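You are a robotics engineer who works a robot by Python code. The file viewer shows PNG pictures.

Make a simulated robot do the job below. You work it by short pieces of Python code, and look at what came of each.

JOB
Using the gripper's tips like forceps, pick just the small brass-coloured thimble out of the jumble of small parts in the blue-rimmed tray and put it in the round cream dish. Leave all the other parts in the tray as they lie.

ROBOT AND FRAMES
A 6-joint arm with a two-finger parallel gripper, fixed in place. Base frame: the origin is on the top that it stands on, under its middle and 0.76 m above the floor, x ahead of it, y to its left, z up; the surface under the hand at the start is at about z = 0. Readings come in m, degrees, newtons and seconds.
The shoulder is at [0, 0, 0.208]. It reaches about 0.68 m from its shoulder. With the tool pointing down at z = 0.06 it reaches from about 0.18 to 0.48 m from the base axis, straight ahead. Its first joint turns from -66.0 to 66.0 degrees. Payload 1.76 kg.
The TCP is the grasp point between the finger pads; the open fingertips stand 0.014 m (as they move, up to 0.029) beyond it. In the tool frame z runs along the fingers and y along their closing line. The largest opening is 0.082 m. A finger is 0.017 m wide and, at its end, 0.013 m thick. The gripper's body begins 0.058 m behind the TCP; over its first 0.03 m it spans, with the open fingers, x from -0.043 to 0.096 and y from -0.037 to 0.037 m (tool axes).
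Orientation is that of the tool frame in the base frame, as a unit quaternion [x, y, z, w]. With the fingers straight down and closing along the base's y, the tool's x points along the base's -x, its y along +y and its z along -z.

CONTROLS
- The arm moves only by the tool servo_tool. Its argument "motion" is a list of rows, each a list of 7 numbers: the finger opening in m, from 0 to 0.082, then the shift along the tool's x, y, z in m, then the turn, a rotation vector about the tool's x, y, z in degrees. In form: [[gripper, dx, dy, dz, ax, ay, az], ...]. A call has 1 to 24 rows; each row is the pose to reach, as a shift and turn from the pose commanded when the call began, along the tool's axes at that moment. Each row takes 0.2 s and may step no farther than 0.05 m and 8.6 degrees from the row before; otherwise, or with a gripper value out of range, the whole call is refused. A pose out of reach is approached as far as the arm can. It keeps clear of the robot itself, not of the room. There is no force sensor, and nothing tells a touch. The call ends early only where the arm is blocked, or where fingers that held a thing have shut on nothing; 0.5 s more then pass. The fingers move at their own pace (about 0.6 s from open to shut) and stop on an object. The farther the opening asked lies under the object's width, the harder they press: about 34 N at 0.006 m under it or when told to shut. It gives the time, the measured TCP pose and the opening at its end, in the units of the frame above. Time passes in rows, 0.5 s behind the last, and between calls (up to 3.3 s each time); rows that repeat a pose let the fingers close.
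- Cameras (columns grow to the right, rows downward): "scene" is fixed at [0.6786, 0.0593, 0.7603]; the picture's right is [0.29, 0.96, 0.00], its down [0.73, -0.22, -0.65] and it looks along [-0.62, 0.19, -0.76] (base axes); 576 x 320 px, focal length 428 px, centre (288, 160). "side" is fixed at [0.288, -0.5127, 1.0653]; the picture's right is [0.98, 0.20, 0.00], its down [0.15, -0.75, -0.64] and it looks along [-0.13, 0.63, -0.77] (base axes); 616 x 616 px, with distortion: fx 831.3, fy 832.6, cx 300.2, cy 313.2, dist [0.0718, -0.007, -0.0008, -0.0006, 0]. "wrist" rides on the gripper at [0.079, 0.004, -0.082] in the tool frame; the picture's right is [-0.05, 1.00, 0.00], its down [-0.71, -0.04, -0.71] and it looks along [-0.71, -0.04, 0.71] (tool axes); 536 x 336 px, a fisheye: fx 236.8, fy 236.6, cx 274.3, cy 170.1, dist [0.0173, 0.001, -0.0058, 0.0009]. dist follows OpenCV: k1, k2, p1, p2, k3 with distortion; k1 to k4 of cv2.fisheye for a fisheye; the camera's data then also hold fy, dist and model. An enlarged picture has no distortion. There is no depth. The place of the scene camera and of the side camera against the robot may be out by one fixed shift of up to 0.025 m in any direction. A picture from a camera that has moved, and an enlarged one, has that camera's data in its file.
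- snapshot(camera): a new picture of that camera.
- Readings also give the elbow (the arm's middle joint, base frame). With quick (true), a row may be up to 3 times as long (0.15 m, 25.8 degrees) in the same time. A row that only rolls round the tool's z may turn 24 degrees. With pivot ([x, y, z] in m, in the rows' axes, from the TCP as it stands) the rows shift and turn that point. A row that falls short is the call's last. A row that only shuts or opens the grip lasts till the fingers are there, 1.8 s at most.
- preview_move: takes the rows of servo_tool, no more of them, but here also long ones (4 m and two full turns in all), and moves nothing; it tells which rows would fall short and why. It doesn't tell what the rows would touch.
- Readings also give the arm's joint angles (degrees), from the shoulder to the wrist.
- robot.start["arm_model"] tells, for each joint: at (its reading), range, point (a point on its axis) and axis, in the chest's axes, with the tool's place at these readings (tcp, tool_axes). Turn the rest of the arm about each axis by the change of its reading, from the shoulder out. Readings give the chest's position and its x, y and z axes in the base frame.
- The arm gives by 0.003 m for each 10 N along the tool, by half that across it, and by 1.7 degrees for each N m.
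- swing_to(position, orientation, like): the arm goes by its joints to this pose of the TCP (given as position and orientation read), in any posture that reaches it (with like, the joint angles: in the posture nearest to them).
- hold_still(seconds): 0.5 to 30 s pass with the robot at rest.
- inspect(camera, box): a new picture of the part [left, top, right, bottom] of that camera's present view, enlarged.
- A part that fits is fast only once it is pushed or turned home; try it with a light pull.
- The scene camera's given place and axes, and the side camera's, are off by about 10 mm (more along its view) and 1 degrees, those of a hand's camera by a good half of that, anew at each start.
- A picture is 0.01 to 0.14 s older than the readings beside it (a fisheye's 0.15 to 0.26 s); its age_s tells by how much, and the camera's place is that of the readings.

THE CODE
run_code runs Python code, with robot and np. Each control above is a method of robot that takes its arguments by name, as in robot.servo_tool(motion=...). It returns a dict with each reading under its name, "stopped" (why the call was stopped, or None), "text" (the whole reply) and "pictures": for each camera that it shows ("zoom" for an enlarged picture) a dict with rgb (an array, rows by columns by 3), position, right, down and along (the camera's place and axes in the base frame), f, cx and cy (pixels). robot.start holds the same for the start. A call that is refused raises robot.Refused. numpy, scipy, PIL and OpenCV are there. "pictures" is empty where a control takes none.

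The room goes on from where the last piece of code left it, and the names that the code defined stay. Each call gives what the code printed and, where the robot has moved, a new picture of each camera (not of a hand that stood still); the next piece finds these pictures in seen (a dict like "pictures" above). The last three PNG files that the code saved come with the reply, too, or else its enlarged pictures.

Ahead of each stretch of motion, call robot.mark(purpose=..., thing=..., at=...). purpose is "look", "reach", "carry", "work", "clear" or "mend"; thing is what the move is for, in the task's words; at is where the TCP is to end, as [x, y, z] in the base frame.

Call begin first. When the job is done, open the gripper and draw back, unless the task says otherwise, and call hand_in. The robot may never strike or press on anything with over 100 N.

Request:
begin()

```text
The code runs in /workdir/runs/start0.
t: 0.0
position: [0.1839, 0.2328, 0.3129]
orientation: [0.0, 1.0, -0.001, 0.001]
grip_width: 0.0817
joint angles: [-51.5, 8.1, 0.0, 70.4, -0.4, 101.5, 51.9]
elbow: [0.0346, 0.0467, 0.4368]
chest position: [0.0006, 0.0002, 0.2089]
chest axes: [[1.0, 0.0, 0.0], [0.0, 1.0, 0.0], [0.0, 0.0, 1.0]]
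at 0 s; pictures: scene, wrist, side
```

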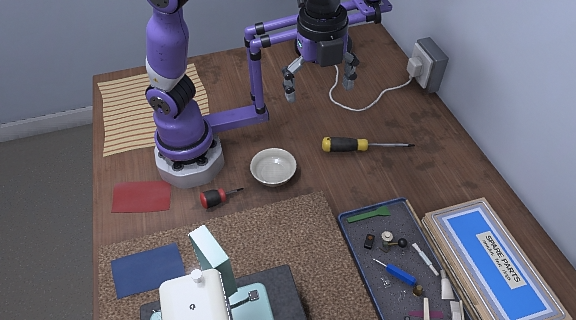

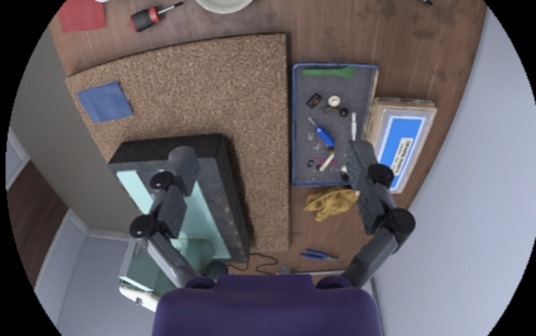

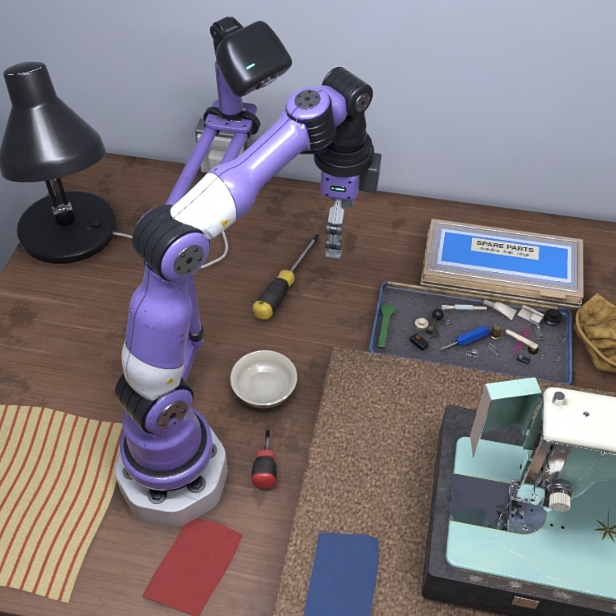

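```python
print(robot.start['text'] if 'text' in robot.start else robot.start.keys())
print(robot.start['arm_model'])
for k,v in robot.start['pictures'].items():
    print(k,{a:b for a,b in v.items() if a!='rgb'})
from PIL import Image
a=robot.inspect(camera='side',box=[420,280,580,390])
b=robot.inspect(camera='scene',box=[350,220,470,320])
c=robot.inspect(camera='wrist',box=[285,90,385,195])
for n,r in zip('abc',(a,b,c)):
    p=r['pictures']['zoom']; print(p['rgb'].shape,{a:b for a,b in p.items() if a!='rgb'})
    Image.fromarray(p['rgb']).save(n+'.png')
```

```text
t: 0.0
position: [0.1839, 0.2328, 0.3129]
orientation: [0.0, 1.0, -0.001, 0.001]
grip_width: 0.0817
joint angles: [-51.5, 8.1, 0.0, 70.4, -0.4, 101.5, 51.9]
elbow: [0.0346, 0.0467, 0.4368]
chest position: [0.0006, 0.0002, 0.2089]
chest axes: [[1.0, 0.0, 0.0], [0.0, 1.0, 0.0], [0.0, 0.0, 1.0]]
{'at': [-51.49, 8.11, 0.0, 70.36, -0.38, 101.47, 51.88], 'range': [[-64.0, 64.0], [-84.0, 118.0], [0.0, 0.0], [2.0, 147.0], [-84.0, 84.0], [-115.0, 115.0], [-172.0, 172.0]], 'point': [[0.0, 0.0, -0.108], [0.0, 0.0, 0.0], [0.0061, 0.0076, 0.0684], [0.0355, 0.0446, 0.2246], [0.1532, 0.1926, 0.2885], [0.1844, 0.2323, 0.2988], [0.1845, 0.2323, 0.2378]], 'axis': [[0.0, 0.0, -1.0], [-0.7825, 0.6226, 0.0], [0.0, 0.0, 0.0], [-0.7825, 0.6226, 0.0], [0.1245, 0.1564, -0.9798], [-0.7866, 0.6175, -0.0013], [0.0017, 0.0, -1.0]], 'slides': [False, False, False, False, False, False, False], 'tcp': [0.1848, 0.2323, 0.1044], 'tool_axes': [[-1.0, 0.0002, -0.0017], [0.0002, 1.0, 0.0], [0.0017, 0.0, -1.0]]}
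scene {'position': array([0.6786, 0.0593, 0.7603]), 'right': array([0.2927, 0.9562, 0.    ]), 'down': array([ 0.7265, -0.2224, -0.6502]), 'along': array([-0.6217,  0.1903, -0.7598]), 'f': 428.2, 'cx': 288.0, 'cy': 160.0, 'age_s': 0.041}
wrist {'position': array([0.1062, 0.2367, 0.3935]), 'right': array([0.0539, 0.9986, 0.001 ]), 'down': array([ 0.7052, -0.0388,  0.7079]), 'along': array([ 0.7069, -0.0375, -0.7063]), 'f': 236.8, 'cx': 274.3, 'cy': 170.1, 'fy': 236.6, 'dist': array([ 0.0173,  0.001 , -0.0058,  0.0009]), 'model': 'fisheye', 'age_s': 0.186}
side {'position': array([ 0.288 , -0.5127,  1.0653]), 'right': array([0.9798, 0.2002, 0.    ]), 'down': array([ 0.1536, -0.752 , -0.641 ]), 'along': array([-0.1283,  0.6281, -0.7675]), 'f': 831.3, 'cx': 300.2, 'cy': 313.2, 'fy': 832.6, 'dist': array([ 0.0718, -0.007 , -0.0008, -0.0006,  0.    ]), 'model': 'radial', 'age_s': 0.039}
(616, 616, 3) {'position': array([ 0.288 , -0.5127,  1.0653]), 'right': array([0.9798, 0.2002, 0.    ]), 'down': array([ 0.1536, -0.752 , -0.641 ]), 'along': array([-0.1283,  0.6281, -0.7675]), 'f': 3237.9, 'cx': -466.1, 'cy': 223.3, 'age_s': 0.039}
(320, 576, 3) {'position': array([0.6786, 0.0593, 0.7603]), 'right': array([0.2927, 0.9562, 0.    ]), 'down': array([ 0.7265, -0.2224, -0.6502]), 'along': array([-0.6217,  0.1903, -0.7598]), 'f': 1370.3, 'cx': -102.4, 'cy': -192.0, 'age_s': 0.041}
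(536, 536, 3) {'position': array([0.1062, 0.2367, 0.3935]), 'right': array([0.0539, 0.9986, 0.001 ]), 'down': array([ 0.7052, -0.0388,  0.7079]), 'along': array([ 0.7069, -0.0375, -0.7063]), 'f': 1087.6, 'cx': -41.7, 'cy': 412.1, 'age_s': 0.186}
at 0 s; pictures: a.png, b.png, c.png
```

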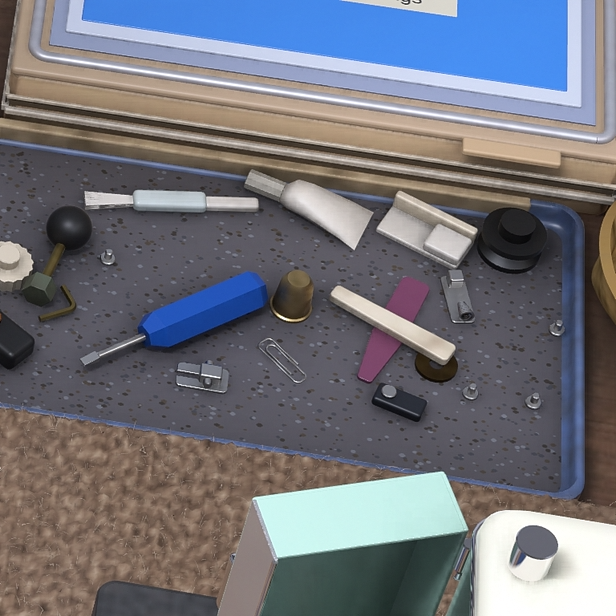

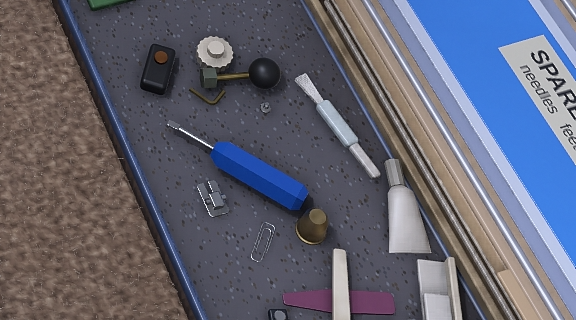

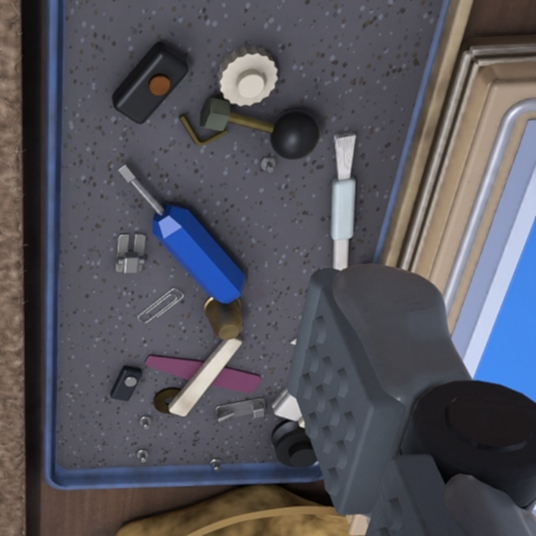

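```python
import cv2
from scipy.spatial.transform import Rotation as R
def ray(p,u,v):
    fy=p.get('fy',p['f'])
    K=np.array([[p['f'],0,p['cx']],[0,fy,p['cy']],[0,0,1.]])
    pt=np.array([[[u,v]]],float)
    if p.get('model')=='fisheye':
        x,y=cv2.fisheye.undistortPoints(pt,K,np.array(p['dist']))[0,0]
    elif 'dist' in p:
        x,y=cv2.undistortPoints(pt,K,np.array(p['dist']))[0,0]
    else:
        x,y=(u-p['cx'])/p['f'],(v-p['cy'])/fy
    d=x*p['right']+y*p['down']+p['along']
    return np.array(p['position']),d/np.linalg.norm(d)
def onz(p,u,v,z=0):
    o,d=ray(p,u,v); return o+d*(z-o[2])/d[2]
def tri(*rs):
    A=np.zeros((3,3));B=np.zeros(3)
    for o,d in rs:
        M=np.eye(3)-np.outer(d,d);A+=M;B+=M@o
    x=np.linalg.solve(A,B)
    return x,[round(float(np.linalg.norm(np.cross(x-o,d))),4) for o,d in rs]
def proj(p,X):
    d=np.array(X)-p['position']
    c=np.array([d@p['right'],d@p['down'],d@p['along']])
    fy=p.get('fy',p['f'])
    K=np.array([[p['f'],0,p['cx']],[0,fy,p['cy']],[0,0,1.]])
    if p.get('model')=='fisheye':
        return cv2.fisheye.projectPoints(c.reshape(1,1,3),np.zeros(3),np.zeros(3),K,np.array(p['dist']))[0].ravel()
    if 'dist' in p:
        return cv2.projectPoints(c.reshape(1,1,3),np.zeros(3),np.zeros(3),K,np.array(p['dist']))[0].ravel()
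    return np.array([p['cx']+p['f']*c[0]/c[2],p['cy']+fy*c[1]/c[2]])
def zoom(cam,box,name=None,scale=1):
    p=robot.inspect(camera=cam,box=[int(round(x)) for x in box])['pictures']['zoom']
    if name:
        im=Image.fromarray(p['rgb'])
        if scale!=1: im=im.resize((im.width*scale,im.height*scale),Image.LANCZOS)
        im.save(name+'.png')
    return p
np.set_printoptions(precision=4,suppress=True)
pa,pb,pc=[r['pictures']['zoom'] for r in (a,b,c)]
S0=robot.start['pictures']
pts={'thimtop':[(296,277),(318,216),(230,331)],
'sd tip':[(84,362),(168,123),(122,169)],
'clip':[(282,360),(263,242),(161,305)],
'ball':[(69,227),(264,73),(295,134)],
'screw':[(108,256),(265,107),(267,163)],
'pink end':[(365,380),(284,299),(147,360)],
'stick end':[(336,291),(340,251),(234,342)],
'button':[(389,390),(281,316),(131,381)]}
for k,v in pts.items():
    print(k,[onz(p,*q,0.005) for p,q in zip((pa,pb,pc),v)],tri(*[ray(p,*q) for p,q in zip((pa,pb,pc),v)]))
z1=zoom('side',[470,305,530,365],'a')
z2=zoom('scene',[380,265,460,315],'b',2)
z3=zoom('side',[215,330,315,430],'c')
```

```text
thimtop [array([0.4309, 0.3904, 0.005 ]), array([0.4286, 0.39  , 0.005 ]), array([0.4481, 0.3467, 0.005 ])] (array([0.432 , 0.3605, 0.0325]), [0.0072, 0.0176, 0.0209])
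sd tip [array([0.3477, 0.3274, 0.005 ]), array([0.3489, 0.3316, 0.005 ]), array([0.3567, 0.2913, 0.005 ])] (array([0.3508, 0.3081, 0.0236]), [0.0056, 0.0177, 0.0196])
clip [array([0.4275, 0.3448, 0.005 ]), array([0.4334, 0.3525, 0.005 ]), array([0.4304, 0.313 , 0.005 ])] (array([0.4304, 0.3317, 0.0144]), [0.0062, 0.0177, 0.0204])
ball [array([0.3346, 0.3987, 0.005 ]), array([0.3349, 0.403 , 0.005 ]), array([0.3441, 0.36  , 0.005 ])] (array([0.3388, 0.3763, 0.0237]), [0.0069, 0.018, 0.0213])
screw [array([0.3524, 0.386 , 0.005 ]), array([0.3564, 0.3928, 0.005 ]), array([0.3571, 0.3507, 0.005 ])] (array([0.3563, 0.3695, 0.0167]), [0.0069, 0.0181, 0.0215])
pink end [array([0.4615, 0.3412, 0.005 ]), array([0.4665, 0.3486, 0.005 ]), array([0.4645, 0.3089, 0.005 ])] (array([0.4635, 0.3274, 0.0154]), [0.0059, 0.0176, 0.0204])
stick end [array([0.4477, 0.3861, 0.005 ]), array([0.451 , 0.3919, 0.005 ]), array([0.4551, 0.3494, 0.005 ])] (array([0.4501, 0.3671, 0.0203]), [0.0069, 0.0181, 0.0213])
button [array([0.4713, 0.338 , 0.005 ]), array([0.4745, 0.3426, 0.005 ]), array([0.4781, 0.302 , 0.005 ])] (array([0.4724, 0.3199, 0.0204]), [0.0062, 0.0176, 0.0206])
at 0 s; pictures: a.png, b.png, c.png
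```

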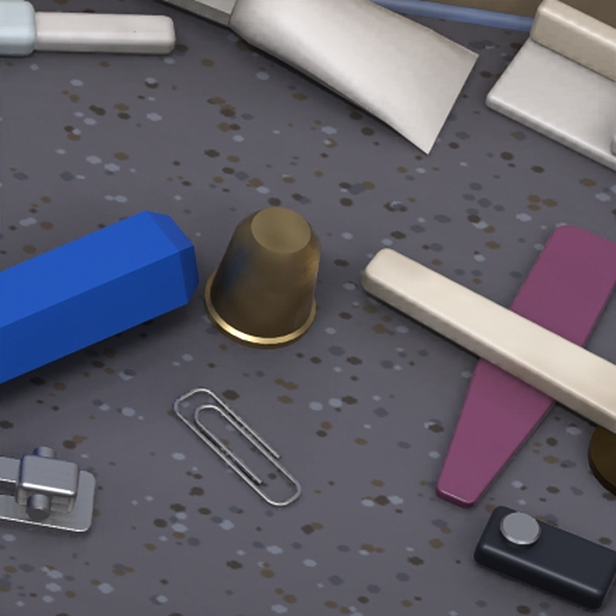

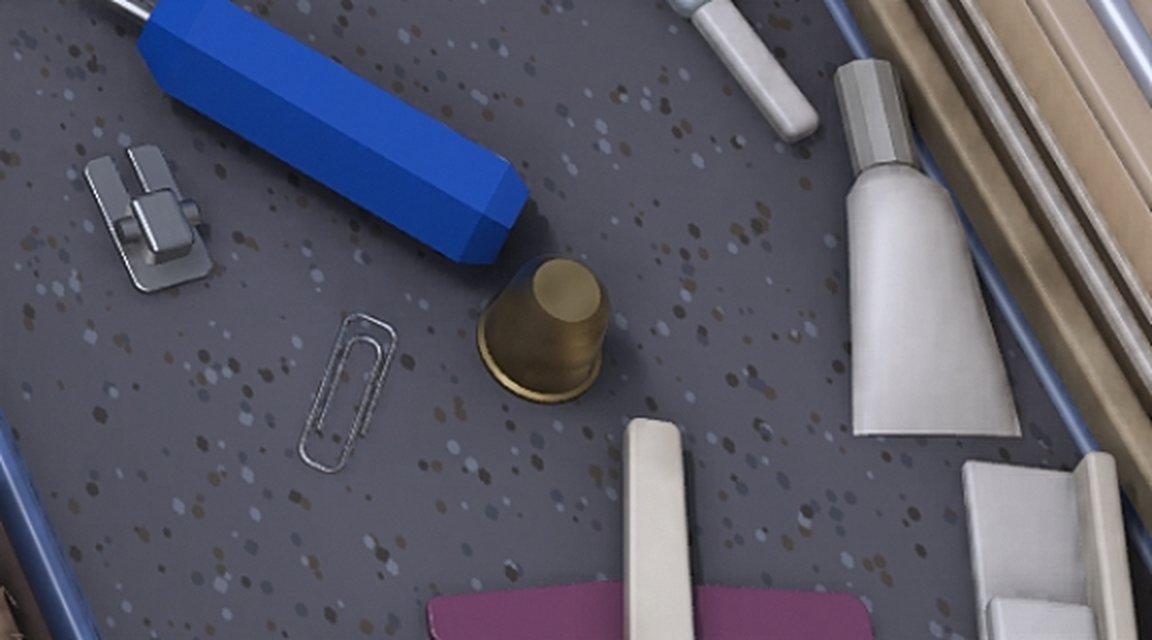

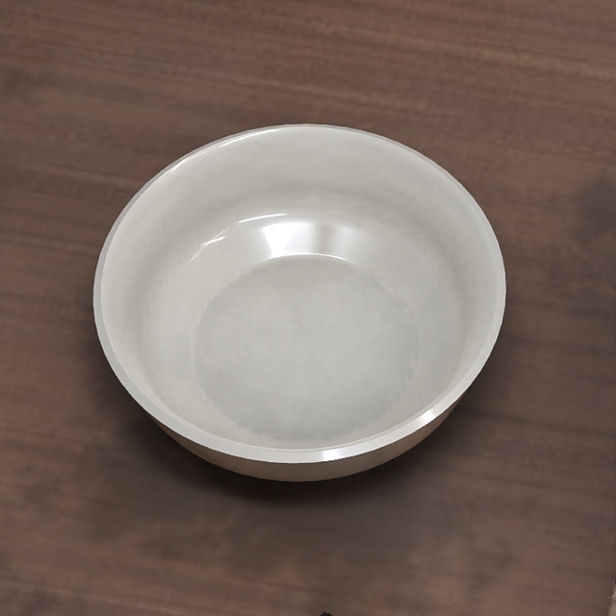

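```python
g1=zoom('side',[285,170,390,275],'a')
g2=zoom('scene',[262,40,380,106],'b',2)
g3=zoom('wrist',[150,110,400,230],'c',2)
tcp=np.array([0.1839,0.2328,0.3129])
for s in (-1,1):
    X=tcp+[0,s*0.041,-0.014]
    print(proj(g1,X),proj(g2,X)*2,proj(g3,X)*2)
print({a:b for a,b in g3.items() if a!='rgb'})
```

```text
[271.4667 583.6073] [146.     623.6004] [234.0456 459.9179]
[336.0377 320.8071] [614.2759 527.3125] [840.5504 434.1077]
{'position': array([0.1062, 0.2367, 0.3935]), 'right': array([0.0539, 0.9986, 0.001 ]), 'down': array([ 0.7052, -0.0388,  0.7079]), 'along': array([ 0.7069, -0.0375, -0.7063]), 'f': 451.3, 'cx': 266.0, 'cy': 268.1, 'age_s': 0.186}
at 0 s; pictures: a.png, b.png, c.png
```

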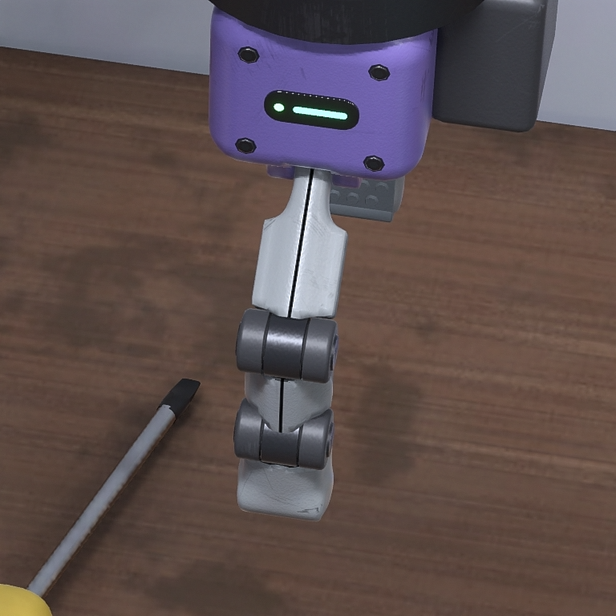

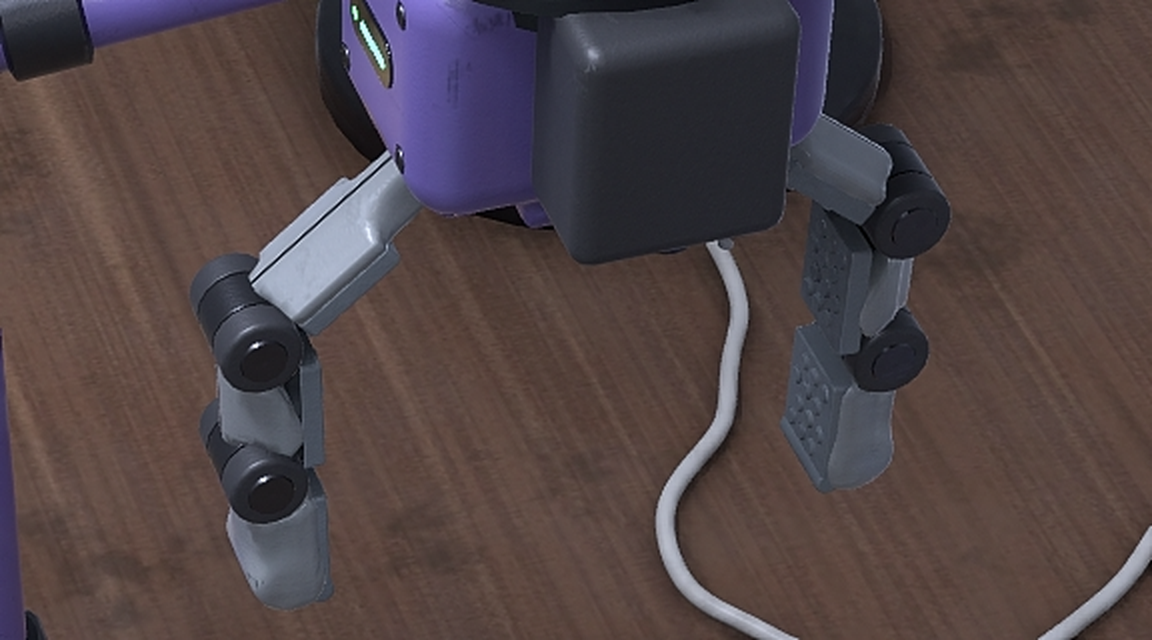

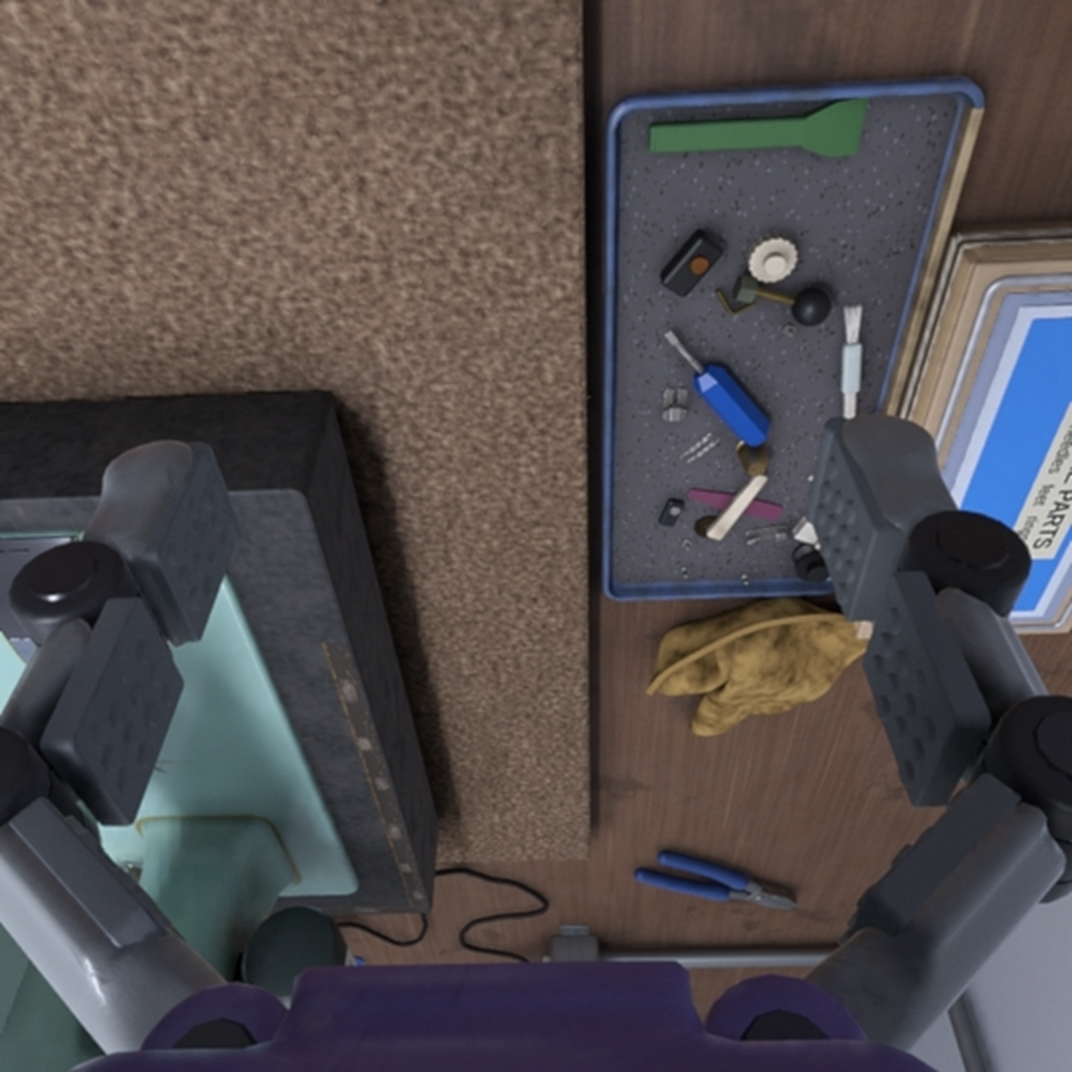

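```python
from scipy.optimize import least_squares
T0=(np.array(robot.start['position']),R.from_quat(robot.start['orientation']))
OBS=[]  # (name, cam, pic, pose, uv, sigma in rad)
KNOWN={} # name -> (X, sigma)
ZP={}
def add(name,cam,p,uv,pose=None,sig=None):
    o,d=ray(p,*uv)
    OBS.append((name,cam,o,d,pose,sig if sig else {'side':0.0006,'scene':0.001,'wrist':0.003}[cam]))
def corr(c,cam,pose=None):
    i={'scene':3,'side':9,'wrist':15}[cam]
    t=c[i:i+3];r=c[i+3:i+6]
    if cam=='wrist':
        return pose[1].apply(t),R.from_rotvec(pose[1].apply(r))
    return t+c[:3],R.from_rotvec(r)
def fix(p,cam,pose=None):
    t,r=corr(CAL,cam,pose);q=dict(p)
    q['position']=p['position']+t
    for k in('right','down','along'):q[k]=r.apply(np.array(p[k]))
    return q
def solve(verbose=True):
    global CAL,PT
    names=sorted({o[0] for o in OBS});idx={n:i for i,n in enumerate(names)}
    X0=[]
    for n in names:
        X0.append(KNOWN[n][0] if n in KNOWN else tri(*[(o[2],o[3]) for o in OBS if o[0]==n])[0])
    sig=np.r_[[0.015]*3,[0.008]*3,[0.012]*3,[0.008]*3,[0.012]*3,[0.004]*3,[0.007]*3]
    def res(x):
        c=x[:21];X=x[21:].reshape(-1,3);r=[]
        cache={}
        for n,cam,o,d,pose,s in OBS:
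            key=(cam,id(pose))
            if key not in cache:
                t,rr=corr(c,cam,pose);cache[key]=(t,rr.as_matrix())
            t,M=cache[key]
            v=X[idx[n]]-o-t;v/=np.linalg.norm(v)
            r.append((v-M@d)/s)
        r.append(c/sig)
        for n,(K,s) in KNOWN.items():
            if n in idx:r.append((X[idx[n]]-K)/s)
        for n,(z,s) in ZP.items():
            if n in idx:r.append([(X[idx[n],2]-z)/s])
        return np.concatenate(r)
    s=least_squares(res,np.r_[np.zeros(21),np.ravel(X0)],x_scale=0.01)
    CAL=s.x[:21];PT={n:s.x[21+3*i:24+3*i] for n,i in idx.items()}
    C=np.linalg.inv(s.jac.T@s.jac);sd=np.sqrt(np.diag(C))
    if verbose:
        print('cost',s.cost,'cal',CAL.reshape(-1,3))
        e=np.linalg.norm(s.fun[:3*len(OBS)].reshape(-1,3),axis=1)
        for n,i in idx.items():print(n,PT[n],sd[21+3*i:24+3*i],[round(float(e[j]),1) for j,o in enumerate(OBS) if o[0]==n])
for k,v in pts.items():
    for cam,p,q in zip(('side','scene','wrist'),(pa,pb,pc),v): add(k,cam,p,q,T0)
def tp(T,v): return T[0]+T[1].apply(v)
for sx in(-1,1):
    for sy in(-1,1):KNOWN[f'f0{sx}{sy}']=(tp(T0,[sx*0.008,sy*0.041,0.014]),0.001)
add('f011','scene',g2,(782/2,424/2));add('f0-11','scene',g2,(824/2,490/2));add('f0-1-1','scene',g2,(331/2,597/2))
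add('f0-11','side',g1,(392,220))
add('f01-1','wrist',g3,(208/2,446/2),T0);add('f0-1-1','wrist',g3,(238/2,520/2),T0);add('f011','wrist',g3,(826/2,423/2),T0);add('f0-11','wrist',g3,(807/2,497/2),T0)
# mat corner, red cloth corner, blue cloth corner
add('mat1','side',S0['side'],(332.5,347),sig=0.002);add('mat1','scene',S0['scene'],(323,192),sig=0.003);add('mat1','wrist',S0['wrist'],(285.5,33.5),T0,0.005);ZP['mat1']=(0.004,0.003)
add('red','side',S0['side'],(242,534),sig=0.002);add('red','scene',S0['scene'],(170,209),sig=0.003);add('red','wrist',S0['wrist'],(106,27),T0,0.005);ZP['red']=(0.001,0.002)
add('blue','side',S0['side'],(378,538),sig=0.002);add('blue','scene',S0['scene'],(186,277),sig=0.005);add('blue','wrist',S0['wrist'],(133,115),T0,0.005);ZP['blue']=(0.005,0.003)
add('blue2','side',S0['side'],(319,532),sig=0.002);add('blue2','scene',S0['scene'],(176,243),sig=0.003);add('blue2','wrist',S0['wrist'],(118,81),T0,0.005);ZP['blue2']=(0.005,0.003)
solve()
def ortho(p,cx,cy,half,z,n=800):
    xs=np.linspace(cx-half,cx+half,n);ys=np.linspace(cy+half,cy-half,n)
    X,Y=np.meshgrid(xs,ys);D=np.stack([X,Y,np.full_like(X,z)],-1)-p['position']
    u=p['cx']+p['f']*(D@p['right'])/(D@p['along']);v=p['cy']+p['f']*(D@p['down'])/(D@p['along'])
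    return cv2.remap(p['rgb'],u.astype('f4'),v.astype('f4'),cv2.INTER_CUBIC)
th=PT['thimtop']
Image.fromarray(np.hstack([ortho(fix(pa,'side'),th[0],th[1],0.08,0.004),ortho(fix(pb,'scene'),th[0],th[1],0.08,0.004)])).save('a.png')
m1=zoom('side',[400,360,616,576],'b');m2=zoom('scene',[130,215,315,320],'c',2)
```

```text
cost 34.52224776827795 cal [[-0.0039 -0.0223  0.0005]
 [-0.0014 -0.0009 -0.0017]
 [-0.013  -0.0096  0.0037]
 [ 0.0003 -0.0054  0.0018]
 [-0.0058 -0.0054 -0.0003]
 [ 0.0045  0.0016 -0.0025]
 [-0.0094  0.014  -0.0016]]
ball [ 0.3372  0.3672 -0.0004] [0.0021 0.0022 0.0033] [0.1, 0.1, 0.2]
blue [ 0.2953 -0.0523  0.013 ] [0.0029 0.0032 0.0023] [1.3, 1.2, 2.0]
blue2 [ 0.2164 -0.0596  0.0123] [0.0027 0.003  0.0022] [1.3, 1.4, 1.4]
button [ 0.4749  0.3095 -0.0038] [0.0026 0.0023 0.0034] [0.2, 0.0, 0.4]
clip [ 0.4318  0.3215 -0.0103] [0.0024 0.0023 0.0033] [0.1, 0.1, 0.1]
f0-1-1 [0.1916 0.1905 0.2976] [0.0007 0.0007 0.0007] [1.3, 0.4]
f0-11 [0.1919 0.2749 0.2979] [0.0007 0.0007 0.0007] [1.3, 0.3, 0.6]
f01-1 [0.176  0.1914 0.2992] [0.0008 0.0007 0.0009] [0.2]
f011 [0.1765 0.2743 0.2998] [0.0007 0.0007 0.0007] [0.2, 0.5]
mat1 [0.1798 0.2564 0.0065] [0.0022 0.0022 0.0025] [0.8, 0.3, 0.6]
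pink end [ 0.4657  0.3172 -0.0089] [0.0025 0.0023 0.0034] [0.4, 0.3, 0.2]
red [ 0.1132 -0.0678 -0.0033] [0.0028 0.0031 0.0018] [2.1, 1.5, 1.9]
screw [ 0.3554  0.3604 -0.0077] [0.0021 0.0022 0.0033] [0.2, 0.1, 0.2]
sd tip [ 0.3504  0.2972 -0.0018] [0.0021 0.002  0.0029] [0.1, 0.2, 0.5]
stick end [ 0.4514  0.3581 -0.0039] [0.0025 0.0024 0.0035] [0.2, 0.4, 0.4]
thimtop [0.4328 0.3511 0.0091] [0.0024 0.0023 0.0033] [0.4, 0.3, 0.3]
at 0 s; pictures: a.png, b.png, c.png
```

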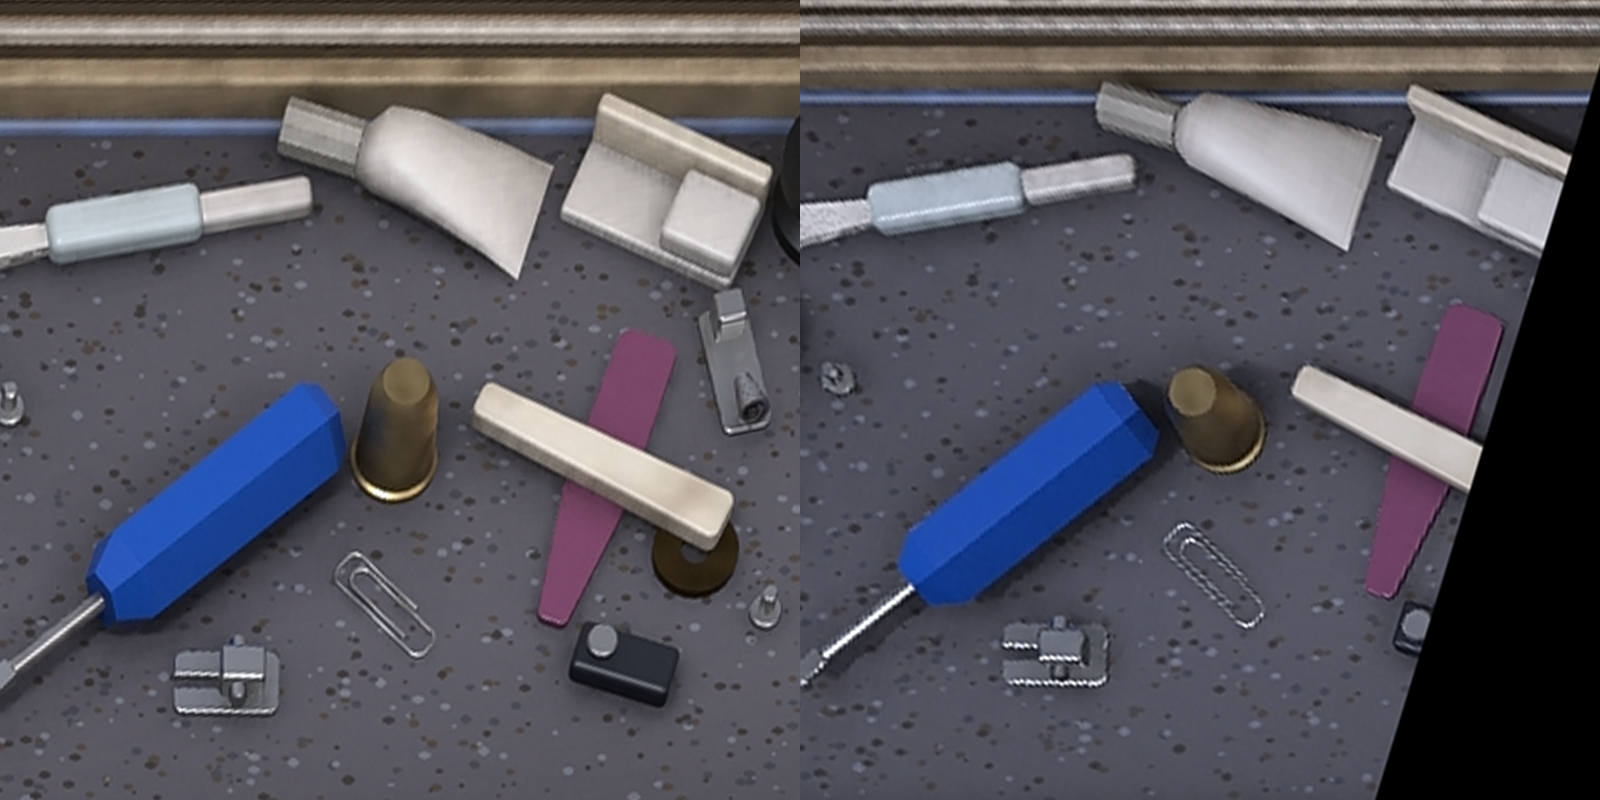

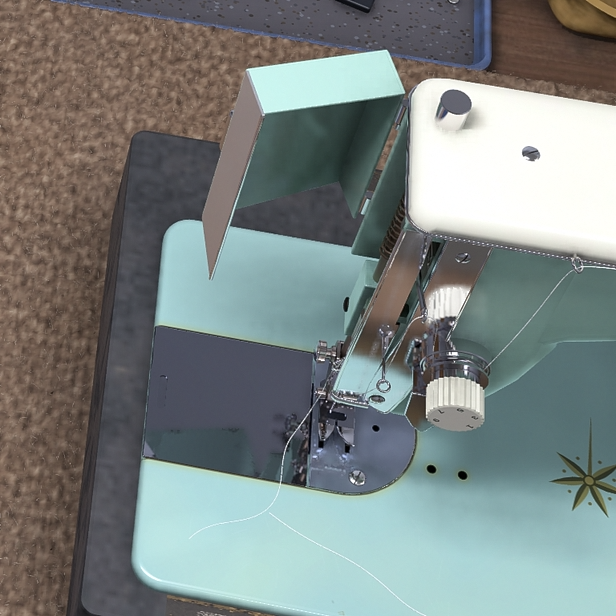

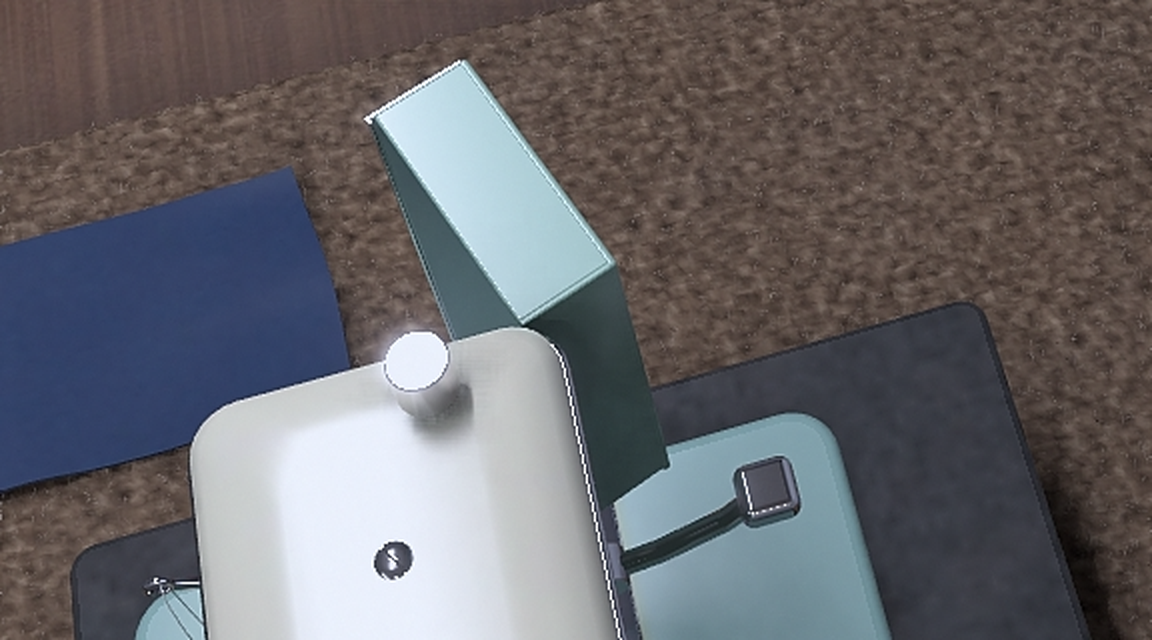

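```python
for k in('mat1','blue','blue2'):ZP.pop(k)
ZP['clip']=(0.003,0.003)
ex={'ttop':((281,231),(566.5,290)),'h_far':((150,211),(513,166)),'h_mid':((181,250),(488,218)),'h_near':((187,301),(456,262)),
'e_far':((177,218),(529,193)),'e_mid':((196,245),(511,231)),'e_near':((199,275),(490,264)),'tube':((429,153),(855,435)),'tube2':((477,55),(1020,436)),'st1':((384,249),(679,425)),'st2':((364,274),(632,421))}
for k,(u,v) in ex.items():
    add(k,'side',z1,u,sig=0.0003);add(k,'scene',z2,np.array(v)/2,sig=0.0004)
for k,(u,v) in {'door1':((248,70),(463,61)),'door2':((388,51),(613,264)),'door3':((263,114),(372,120)),'knob':((455,102),(416,361)),'mscrew':((531,153),(393,560))}.items():
    add(k,'side',m1,u);add(k,'scene',m2,np.array(v)/2)
solve()
for k in ex:print(k,(PT[k]-PT['ttop'])*1000)
d2=zoom('scene',[225,140,325,196],'a',2)
w=zoom('side',[100,400,250,550],'b')
w2=zoom('side',[120,0,340,380],'c',2)
```

```text
cost 13.187043343519674 cal [[-0.009  -0.011  -0.0144]
 [-0.0051 -0.0041 -0.001 ]
 [-0.0167 -0.0021  0.0063]
 [ 0.0025  0.001  -0.0031]
 [-0.0038 -0.0066  0.0001]
 [ 0.0045  0.0025 -0.0008]
 [-0.0015  0.0036  0.0005]]
ball [0.3336 0.3604 0.0128] [0.0021 0.0021 0.0028] [0.1, 0.2, 0.1]
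blue [ 0.2927 -0.0465  0.0332] [0.0028 0.003  0.0035] [0.2, 0.5, 0.1]
blue2 [ 0.217  -0.0531  0.0301] [0.0026 0.0029 0.0033] [0.3, 0.3, 0.5]
button [0.4672 0.3044 0.0102] [0.0026 0.0022 0.0028] [0.1, 0.1, 0.3]
clip [0.4253 0.3161 0.0036] [0.0024 0.0021 0.0024] [0.1, 0.1, 0.1]
door1 [0.3783 0.0193 0.311 ] [0.0021 0.002  0.0026] [0.3, 0.3]
door2 [0.4295 0.0385 0.3114] [0.0023 0.0021 0.0029] [0.3, 0.2]
door3 [0.3853 0.0007 0.3102] [0.0022 0.0021 0.0027] [0.5, 0.4]
e_far [0.4116 0.3473 0.0184] [0.0023 0.0021 0.0026] [1.3, 1.0]
e_mid [0.4153 0.3431 0.0171] [0.0023 0.0021 0.0026] [0.0, 0.0]
e_near [0.417  0.3402 0.0128] [0.0023 0.0021 0.0027] [1.6, 1.3]
f0-1-1 [0.1916 0.1911 0.2981] [0.0007 0.0007 0.0007] [0.4, 0.3]
f0-11 [0.1917 0.2744 0.2982] [0.0007 0.0007 0.0007] [0.7, 0.2, 0.5]
f01-1 [0.1763 0.1917 0.2993] [0.0008 0.0007 0.0008] [0.2]
f011 [0.1764 0.2738 0.3   ] [0.0007 0.0007 0.0007] [0.6, 0.6]
h_far [0.4075 0.3469 0.0192] [0.0023 0.0021 0.0026] [0.6, 0.5]
h_mid [0.413  0.3405 0.0183] [0.0023 0.0021 0.0026] [0.2, 0.2]
h_near [0.4153 0.3359 0.012 ] [0.0023 0.0021 0.0026] [0.3, 0.3]
knob [0.4493 0.0035 0.3337] [0.0025 0.0023 0.0032] [0.2, 0.2]
mat1 [0.181  0.2529 0.0221] [0.0021 0.0021 0.004 ] [0.4, 0.3, 0.2]
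mscrew [ 0.4782 -0.0065  0.3246] [0.0026 0.0024 0.0034] [0.1, 0.1]
pink end [0.4582 0.3117 0.0053] [0.0026 0.0023 0.0029] [0.4, 0.4, 0.1]
red [ 0.1146 -0.0617  0.0007] [0.0027 0.003  0.0018] [0.6, 0.7, 0.3]
screw [0.3512 0.3538 0.006 ] [0.0022 0.0022 0.0028] [0.3, 0.2, 0.4]
sd tip [0.3464 0.2928 0.0113] [0.0021 0.0019 0.0026] [0.1, 0.2, 0.5]
st1 [0.4448 0.355  0.0095] [0.0025 0.0023 0.0028] [0.6, 0.4]
st2 [0.4421 0.3494 0.0091] [0.0025 0.0022 0.0028] [0.1, 0.0]
stick end [0.4443 0.3514 0.0101] [0.0025 0.0023 0.0029] [0.1, 0.3, 0.3]
thimtop [0.4264 0.3448 0.0223] [0.0024 0.0022 0.0027] [0.5, 0.4, 0.2]
ttop [0.4271 0.344  0.0226] [0.0023 0.0021 0.0026] [0.3, 0.3]
tube [0.4517 0.3794 0.005 ] [0.0026 0.0024 0.003 ] [0.1, 0.1]
tube2 [0.4584 0.401  0.0051] [0.0026 0.0026 0.0032] [0.5, 0.4]
ttop [0. 0. 0.]
h_far [-19.5711   2.8367  -3.4004]
h_mid [-14.1405  -3.5139  -4.3039]
h_near [-11.8031  -8.1844 -10.6209]
e_far [-15.455    3.2635  -4.2   ]
e_mid [-11.842   -0.9306  -5.5006]
e_near [-10.1307  -3.8494  -9.819 ]
tube [ 24.5572  35.3217 -17.6017]
tube2 [ 31.2508  56.9193 -17.5116]
st1 [ 17.662   10.9186 -13.19  ]
st2 [ 15.0424   5.3429 -13.5634]
at 0 s; pictures: a.png, b.png, c.png
```

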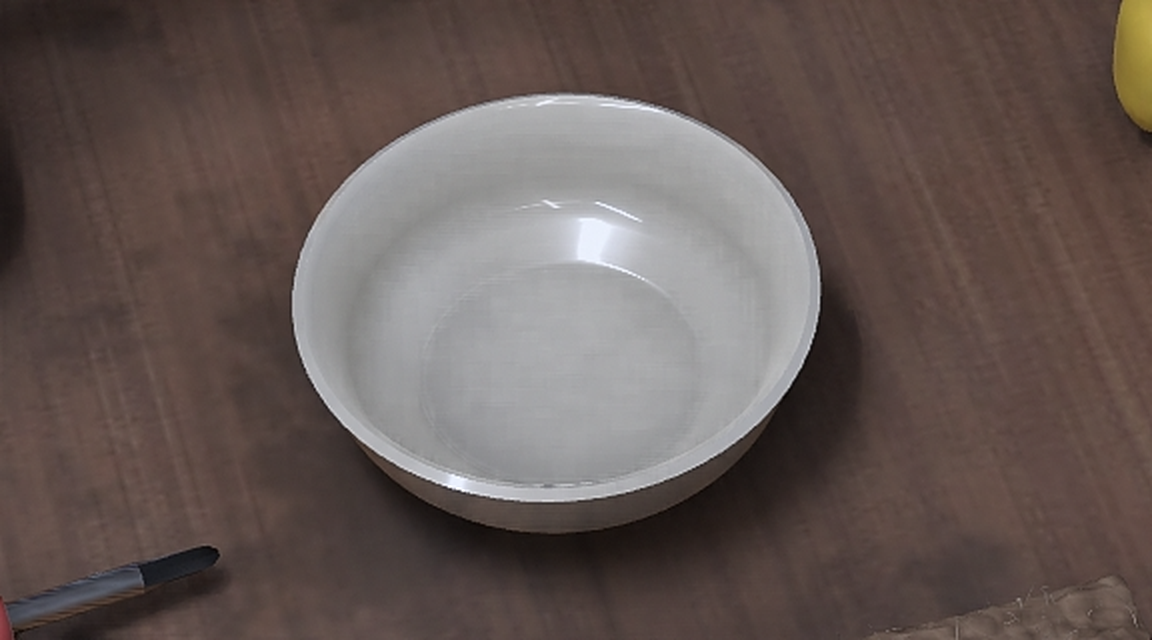

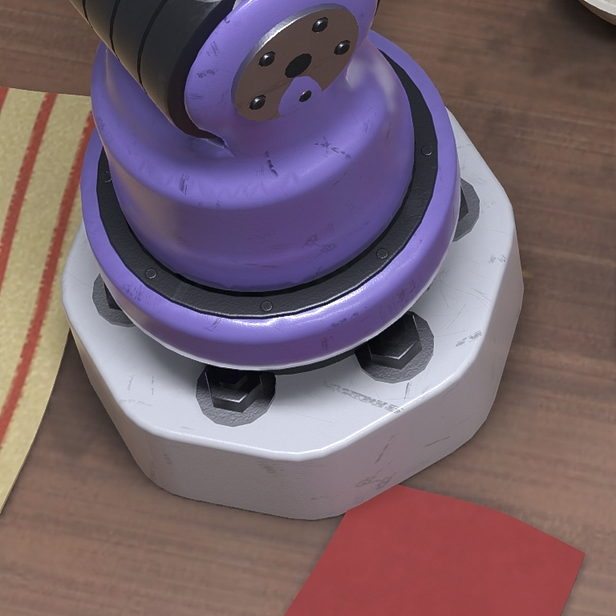

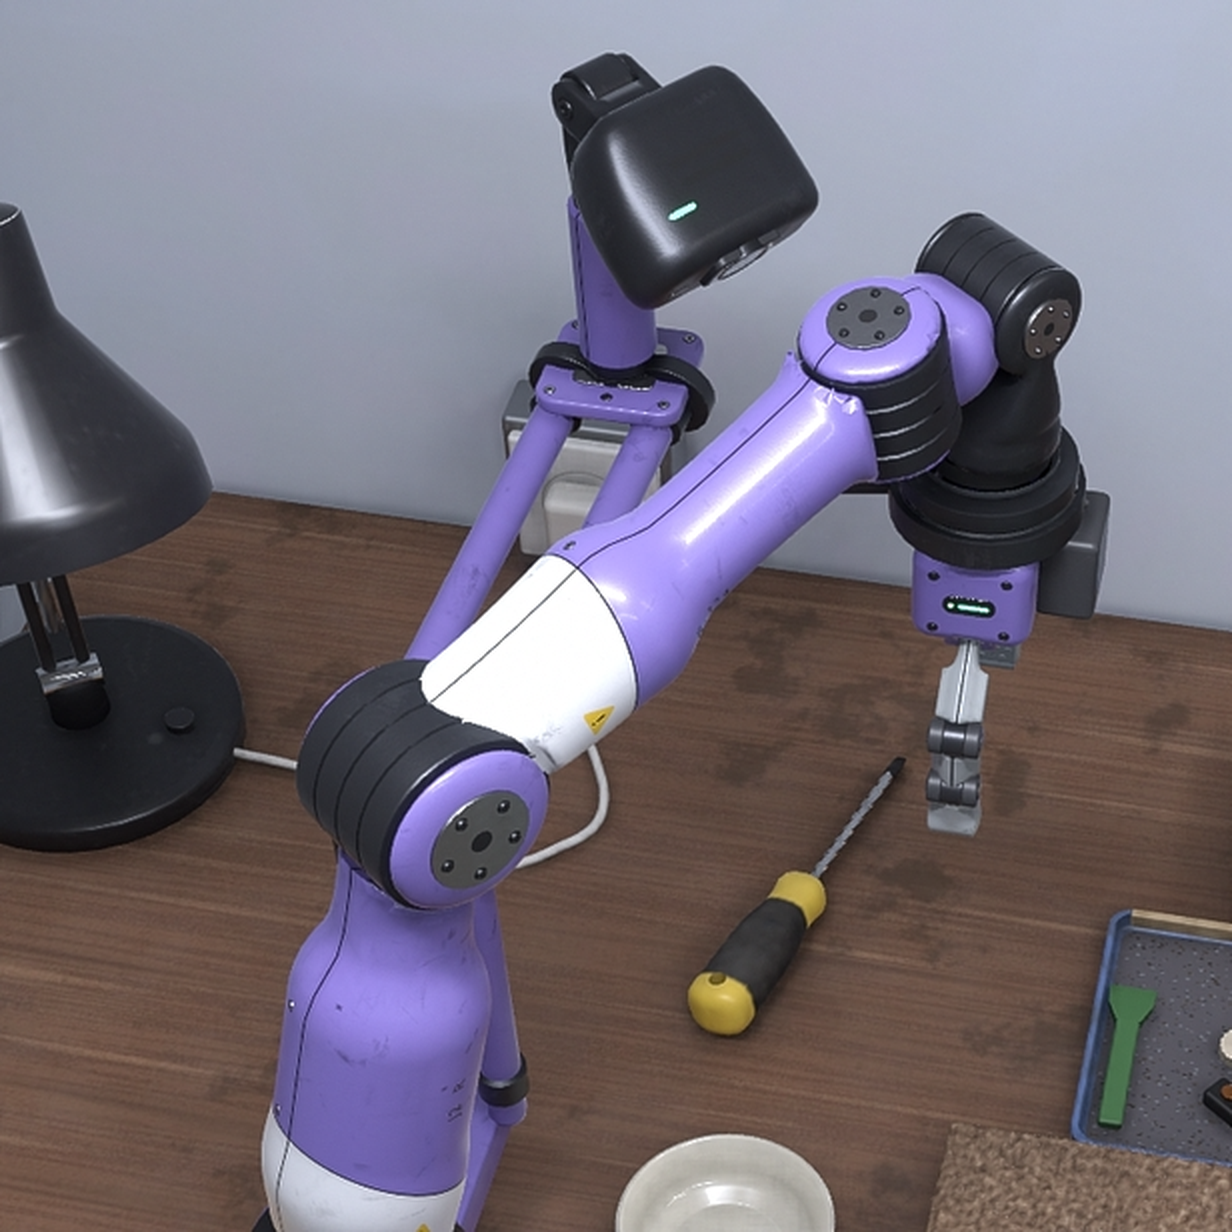

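```python
AM=robot.start['arm_model'];CH=np.array([0.0,0.0,0.2085])
def fk(q):
    p=np.array(AM['tcp']);M=np.array(AM['tool_axes']).T
    for i in range(6,-1,-1):
        if i==2:continue
        ax=np.array(AM['axis'][i]);r=R.from_rotvec(ax/np.linalg.norm(ax)*np.radians(q[i]-AM['at'][i]));o=np.array(AM['point'][i])
        p=o+r.apply(p-o);M=r.as_matrix()@M
    return p+CH,R.from_matrix(M)
def ik(P,Q,q0=(-40,60,0,50,0,50,20)):
    lo=np.array([r[0] for r in AM['range']])-1e-6;hi=np.array([r[1] for r in AM['range']])+1e-6
    def f(q):
        p,r=fk(q);return np.r_[(p-P)*1000,(r*Q.inv()).as_rotvec()*200]
    s=least_squares(f,np.array(q0,float),bounds=(lo,hi));return s.x.round(1),round(float(np.linalg.norm(s.fun)),2)
def ori(yaw,tilt):
    # fingers point down and toward azimuth yaw; closing line level
    return R.from_euler('z',yaw,degrees=True)*R.from_euler('y',180-tilt,degrees=True)
def row(T,P,Q,g):
    return [float(g),*map(float,T[1].inv().apply(P-T[0])),*map(float,np.degrees((T[1].inv()*Q).as_rotvec()))]
th=PT['ttop']
for yaw in(10,15,20,39):
    for tilt in(18,21,24,27,30):
        Q=ori(yaw,tilt);P=th+[0,0,-0.01]-Q.apply([0,0,0.026])
        print(yaw,tilt,ik(P,Q),ik(P-Q.apply([0,0,0.05]),Q)[0][3])
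for tilt in(21,24,27):
    Q=ori(15,tilt);P=th+[0,0,-0.01]-Q.apply([0,0,0.026])
    print(robot.preview_move(motion=[row(T0,P,Q,0.03)])['text'])
def fitcircle(obs,x0):
    def f(x):
        return [np.linalg.norm(onz(p,u,v,x[2])[:2]-x[:2])-x[3] for p,L in obs for u,v in L]
    s=least_squares(f,x0,x_scale=0.01);return s.x,np.abs(s.fun).max()
def dish():
    A,B=fix(z3,'side'),fix(d2,'scene')
    print('rim',fitcircle([(A,[(94,298),(305,124),(506,288),(300,463),(150,180),(455,180),(160,419)]),(B,np.array([(292,308),(555,93),(821,288),(555,502),(370,159),(745,152)])/2)],[0.1,0.18,0.03,0.05]))
    print('floor',fitcircle([(A,[(193,350),(305,254),(417,345),(230,283),(375,273)]),(B,np.array([(421,380),(560,263),(697,370),(470,289),(650,283)])/2)],[0.1,0.18,0.0,0.03]))
dish()
print(tri(ray(fix(S0['side'],'side'),196,336),ray(fix(S0['scene'],'scene'),259,105)),tri(ray(fix(S0['side'],'side'),255,55),ray(fix(S0['scene'],'scene'),385,-100)))
```

```text
10 18 (array([-45. ,  80.3,  -0. ,  16. ,  23.8,  65.1,  11.5]), 8.67) 20.0
10 21 (array([-46. ,  79.1,   0. ,  19.1,  25.9,  61.5,  10.9]), 2.86) 33.4
10 24 (array([-46.7,  73.3,   0. ,  31.2,  24. ,  53.4,  14.5]), 0.08) 45.5
10 27 (array([-47.3,  68.7,   0. ,  41.2,  23.2,  45.6,  17.2]), 0.0) 53.7
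10 30 (array([-48.2,  65.8,   0. ,  48.2,  23.5,  39.2,  18.9]), 0.0) 60.2
15 18 (array([-44.2,  80.7,  -0. ,  15.1,  20.8,  65.8,   8.6]), 5.71) 23.5
15 21 (array([-44.8,  76.2,   0. ,  24.5,  20.4,  59.2,  10.5]), 0.4) 40.5
15 24 (array([-45.3,  69.7,   0. ,  37.9,  18.6,  49.8,  13.7]), 0.0) 50.6
15 27 (array([-46. ,  66. ,   0. ,  46.3,  18.5,  42.6,  15.4]), 0.0) 58.3
15 30 (array([-46.7,  63.3,   0. ,  52.8,  19. ,  36.2,  16.6]), 0.0) 64.6
20 18 (array([-43.1,  79.4,   0. ,  17.6,  16.3,  64.9,   7.2]), 3.33) 30.6
20 21 (array([-43.5,  72.8,   0. ,  30.9,  14.8,  56. ,   9.7]), 0.01) 44.8
20 24 (array([-44. ,  67.5,   0. ,  42.1,  14.1,  47.4,  11.6]), 0.0) 54.2
20 27 (array([-44.5,  64. ,   0. ,  49.9,  14.3,  40.3,  12.8]), 0.0) 61.6
20 30 (array([-45.1,  61.5,   0. ,  56.2,  14.8,  33.8,  13.7]), 0.0) 68.0
39 18 (array([-38.8,  76. ,   0. ,  23.9,  -0.1,  62.1,  -0.1]), 0.43) 39.2
39 21 (array([-38.8,  68.8,   0. ,  38.5,  -0.1,  51.7,  -0.1]), 0.0) 50.7
39 24 (array([-38.8,  64.4,   0. ,  48. ,  -0.1,  43.7,  -0.1]), 0.0) 59.5
39 27 (array([-38.8,  61.2,   0. ,  55.3,  -0.1,  36.6,  -0.1]), 0.0) 66.9
39 30 (array([-38.8,  58.7,   0. ,  61.4,  -0.1,  29.9,  -0.1]), 0.0) 73.2
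would fall short: row 1 (row 1: joint 4 at its end (1 is at the shoulder); short by 0.274 m and 19.0 degrees; another posture of the arm reaches the last pose)
would fall short: row 1 (row 1: joint 4 at its end (1 is at the shoulder); short by 0.286 m and 22.0 degrees; another posture of the arm reaches the last pose)
would fall short: row 1 (row 1: joint 4 at its end (1 is at the shoulder); short by 0.29 m and 24.0 degrees; another posture of the arm reaches the last pose)
rim (array([0.0898, 0.1711, 0.0309, 0.0499]), np.float64(0.0008498885203386611))
floor (array([0.0908, 0.1706, 0.0085, 0.027 ]), np.float64(0.0010716002339754456))
(array([-0.0072,  0.1674,  0.1169]), [0.0056, 0.0056]) (array([0.0534, 0.3516, 0.49  ]), [0.0297, 0.0297])
at 0 s; pictures: scene, wrist, side
```

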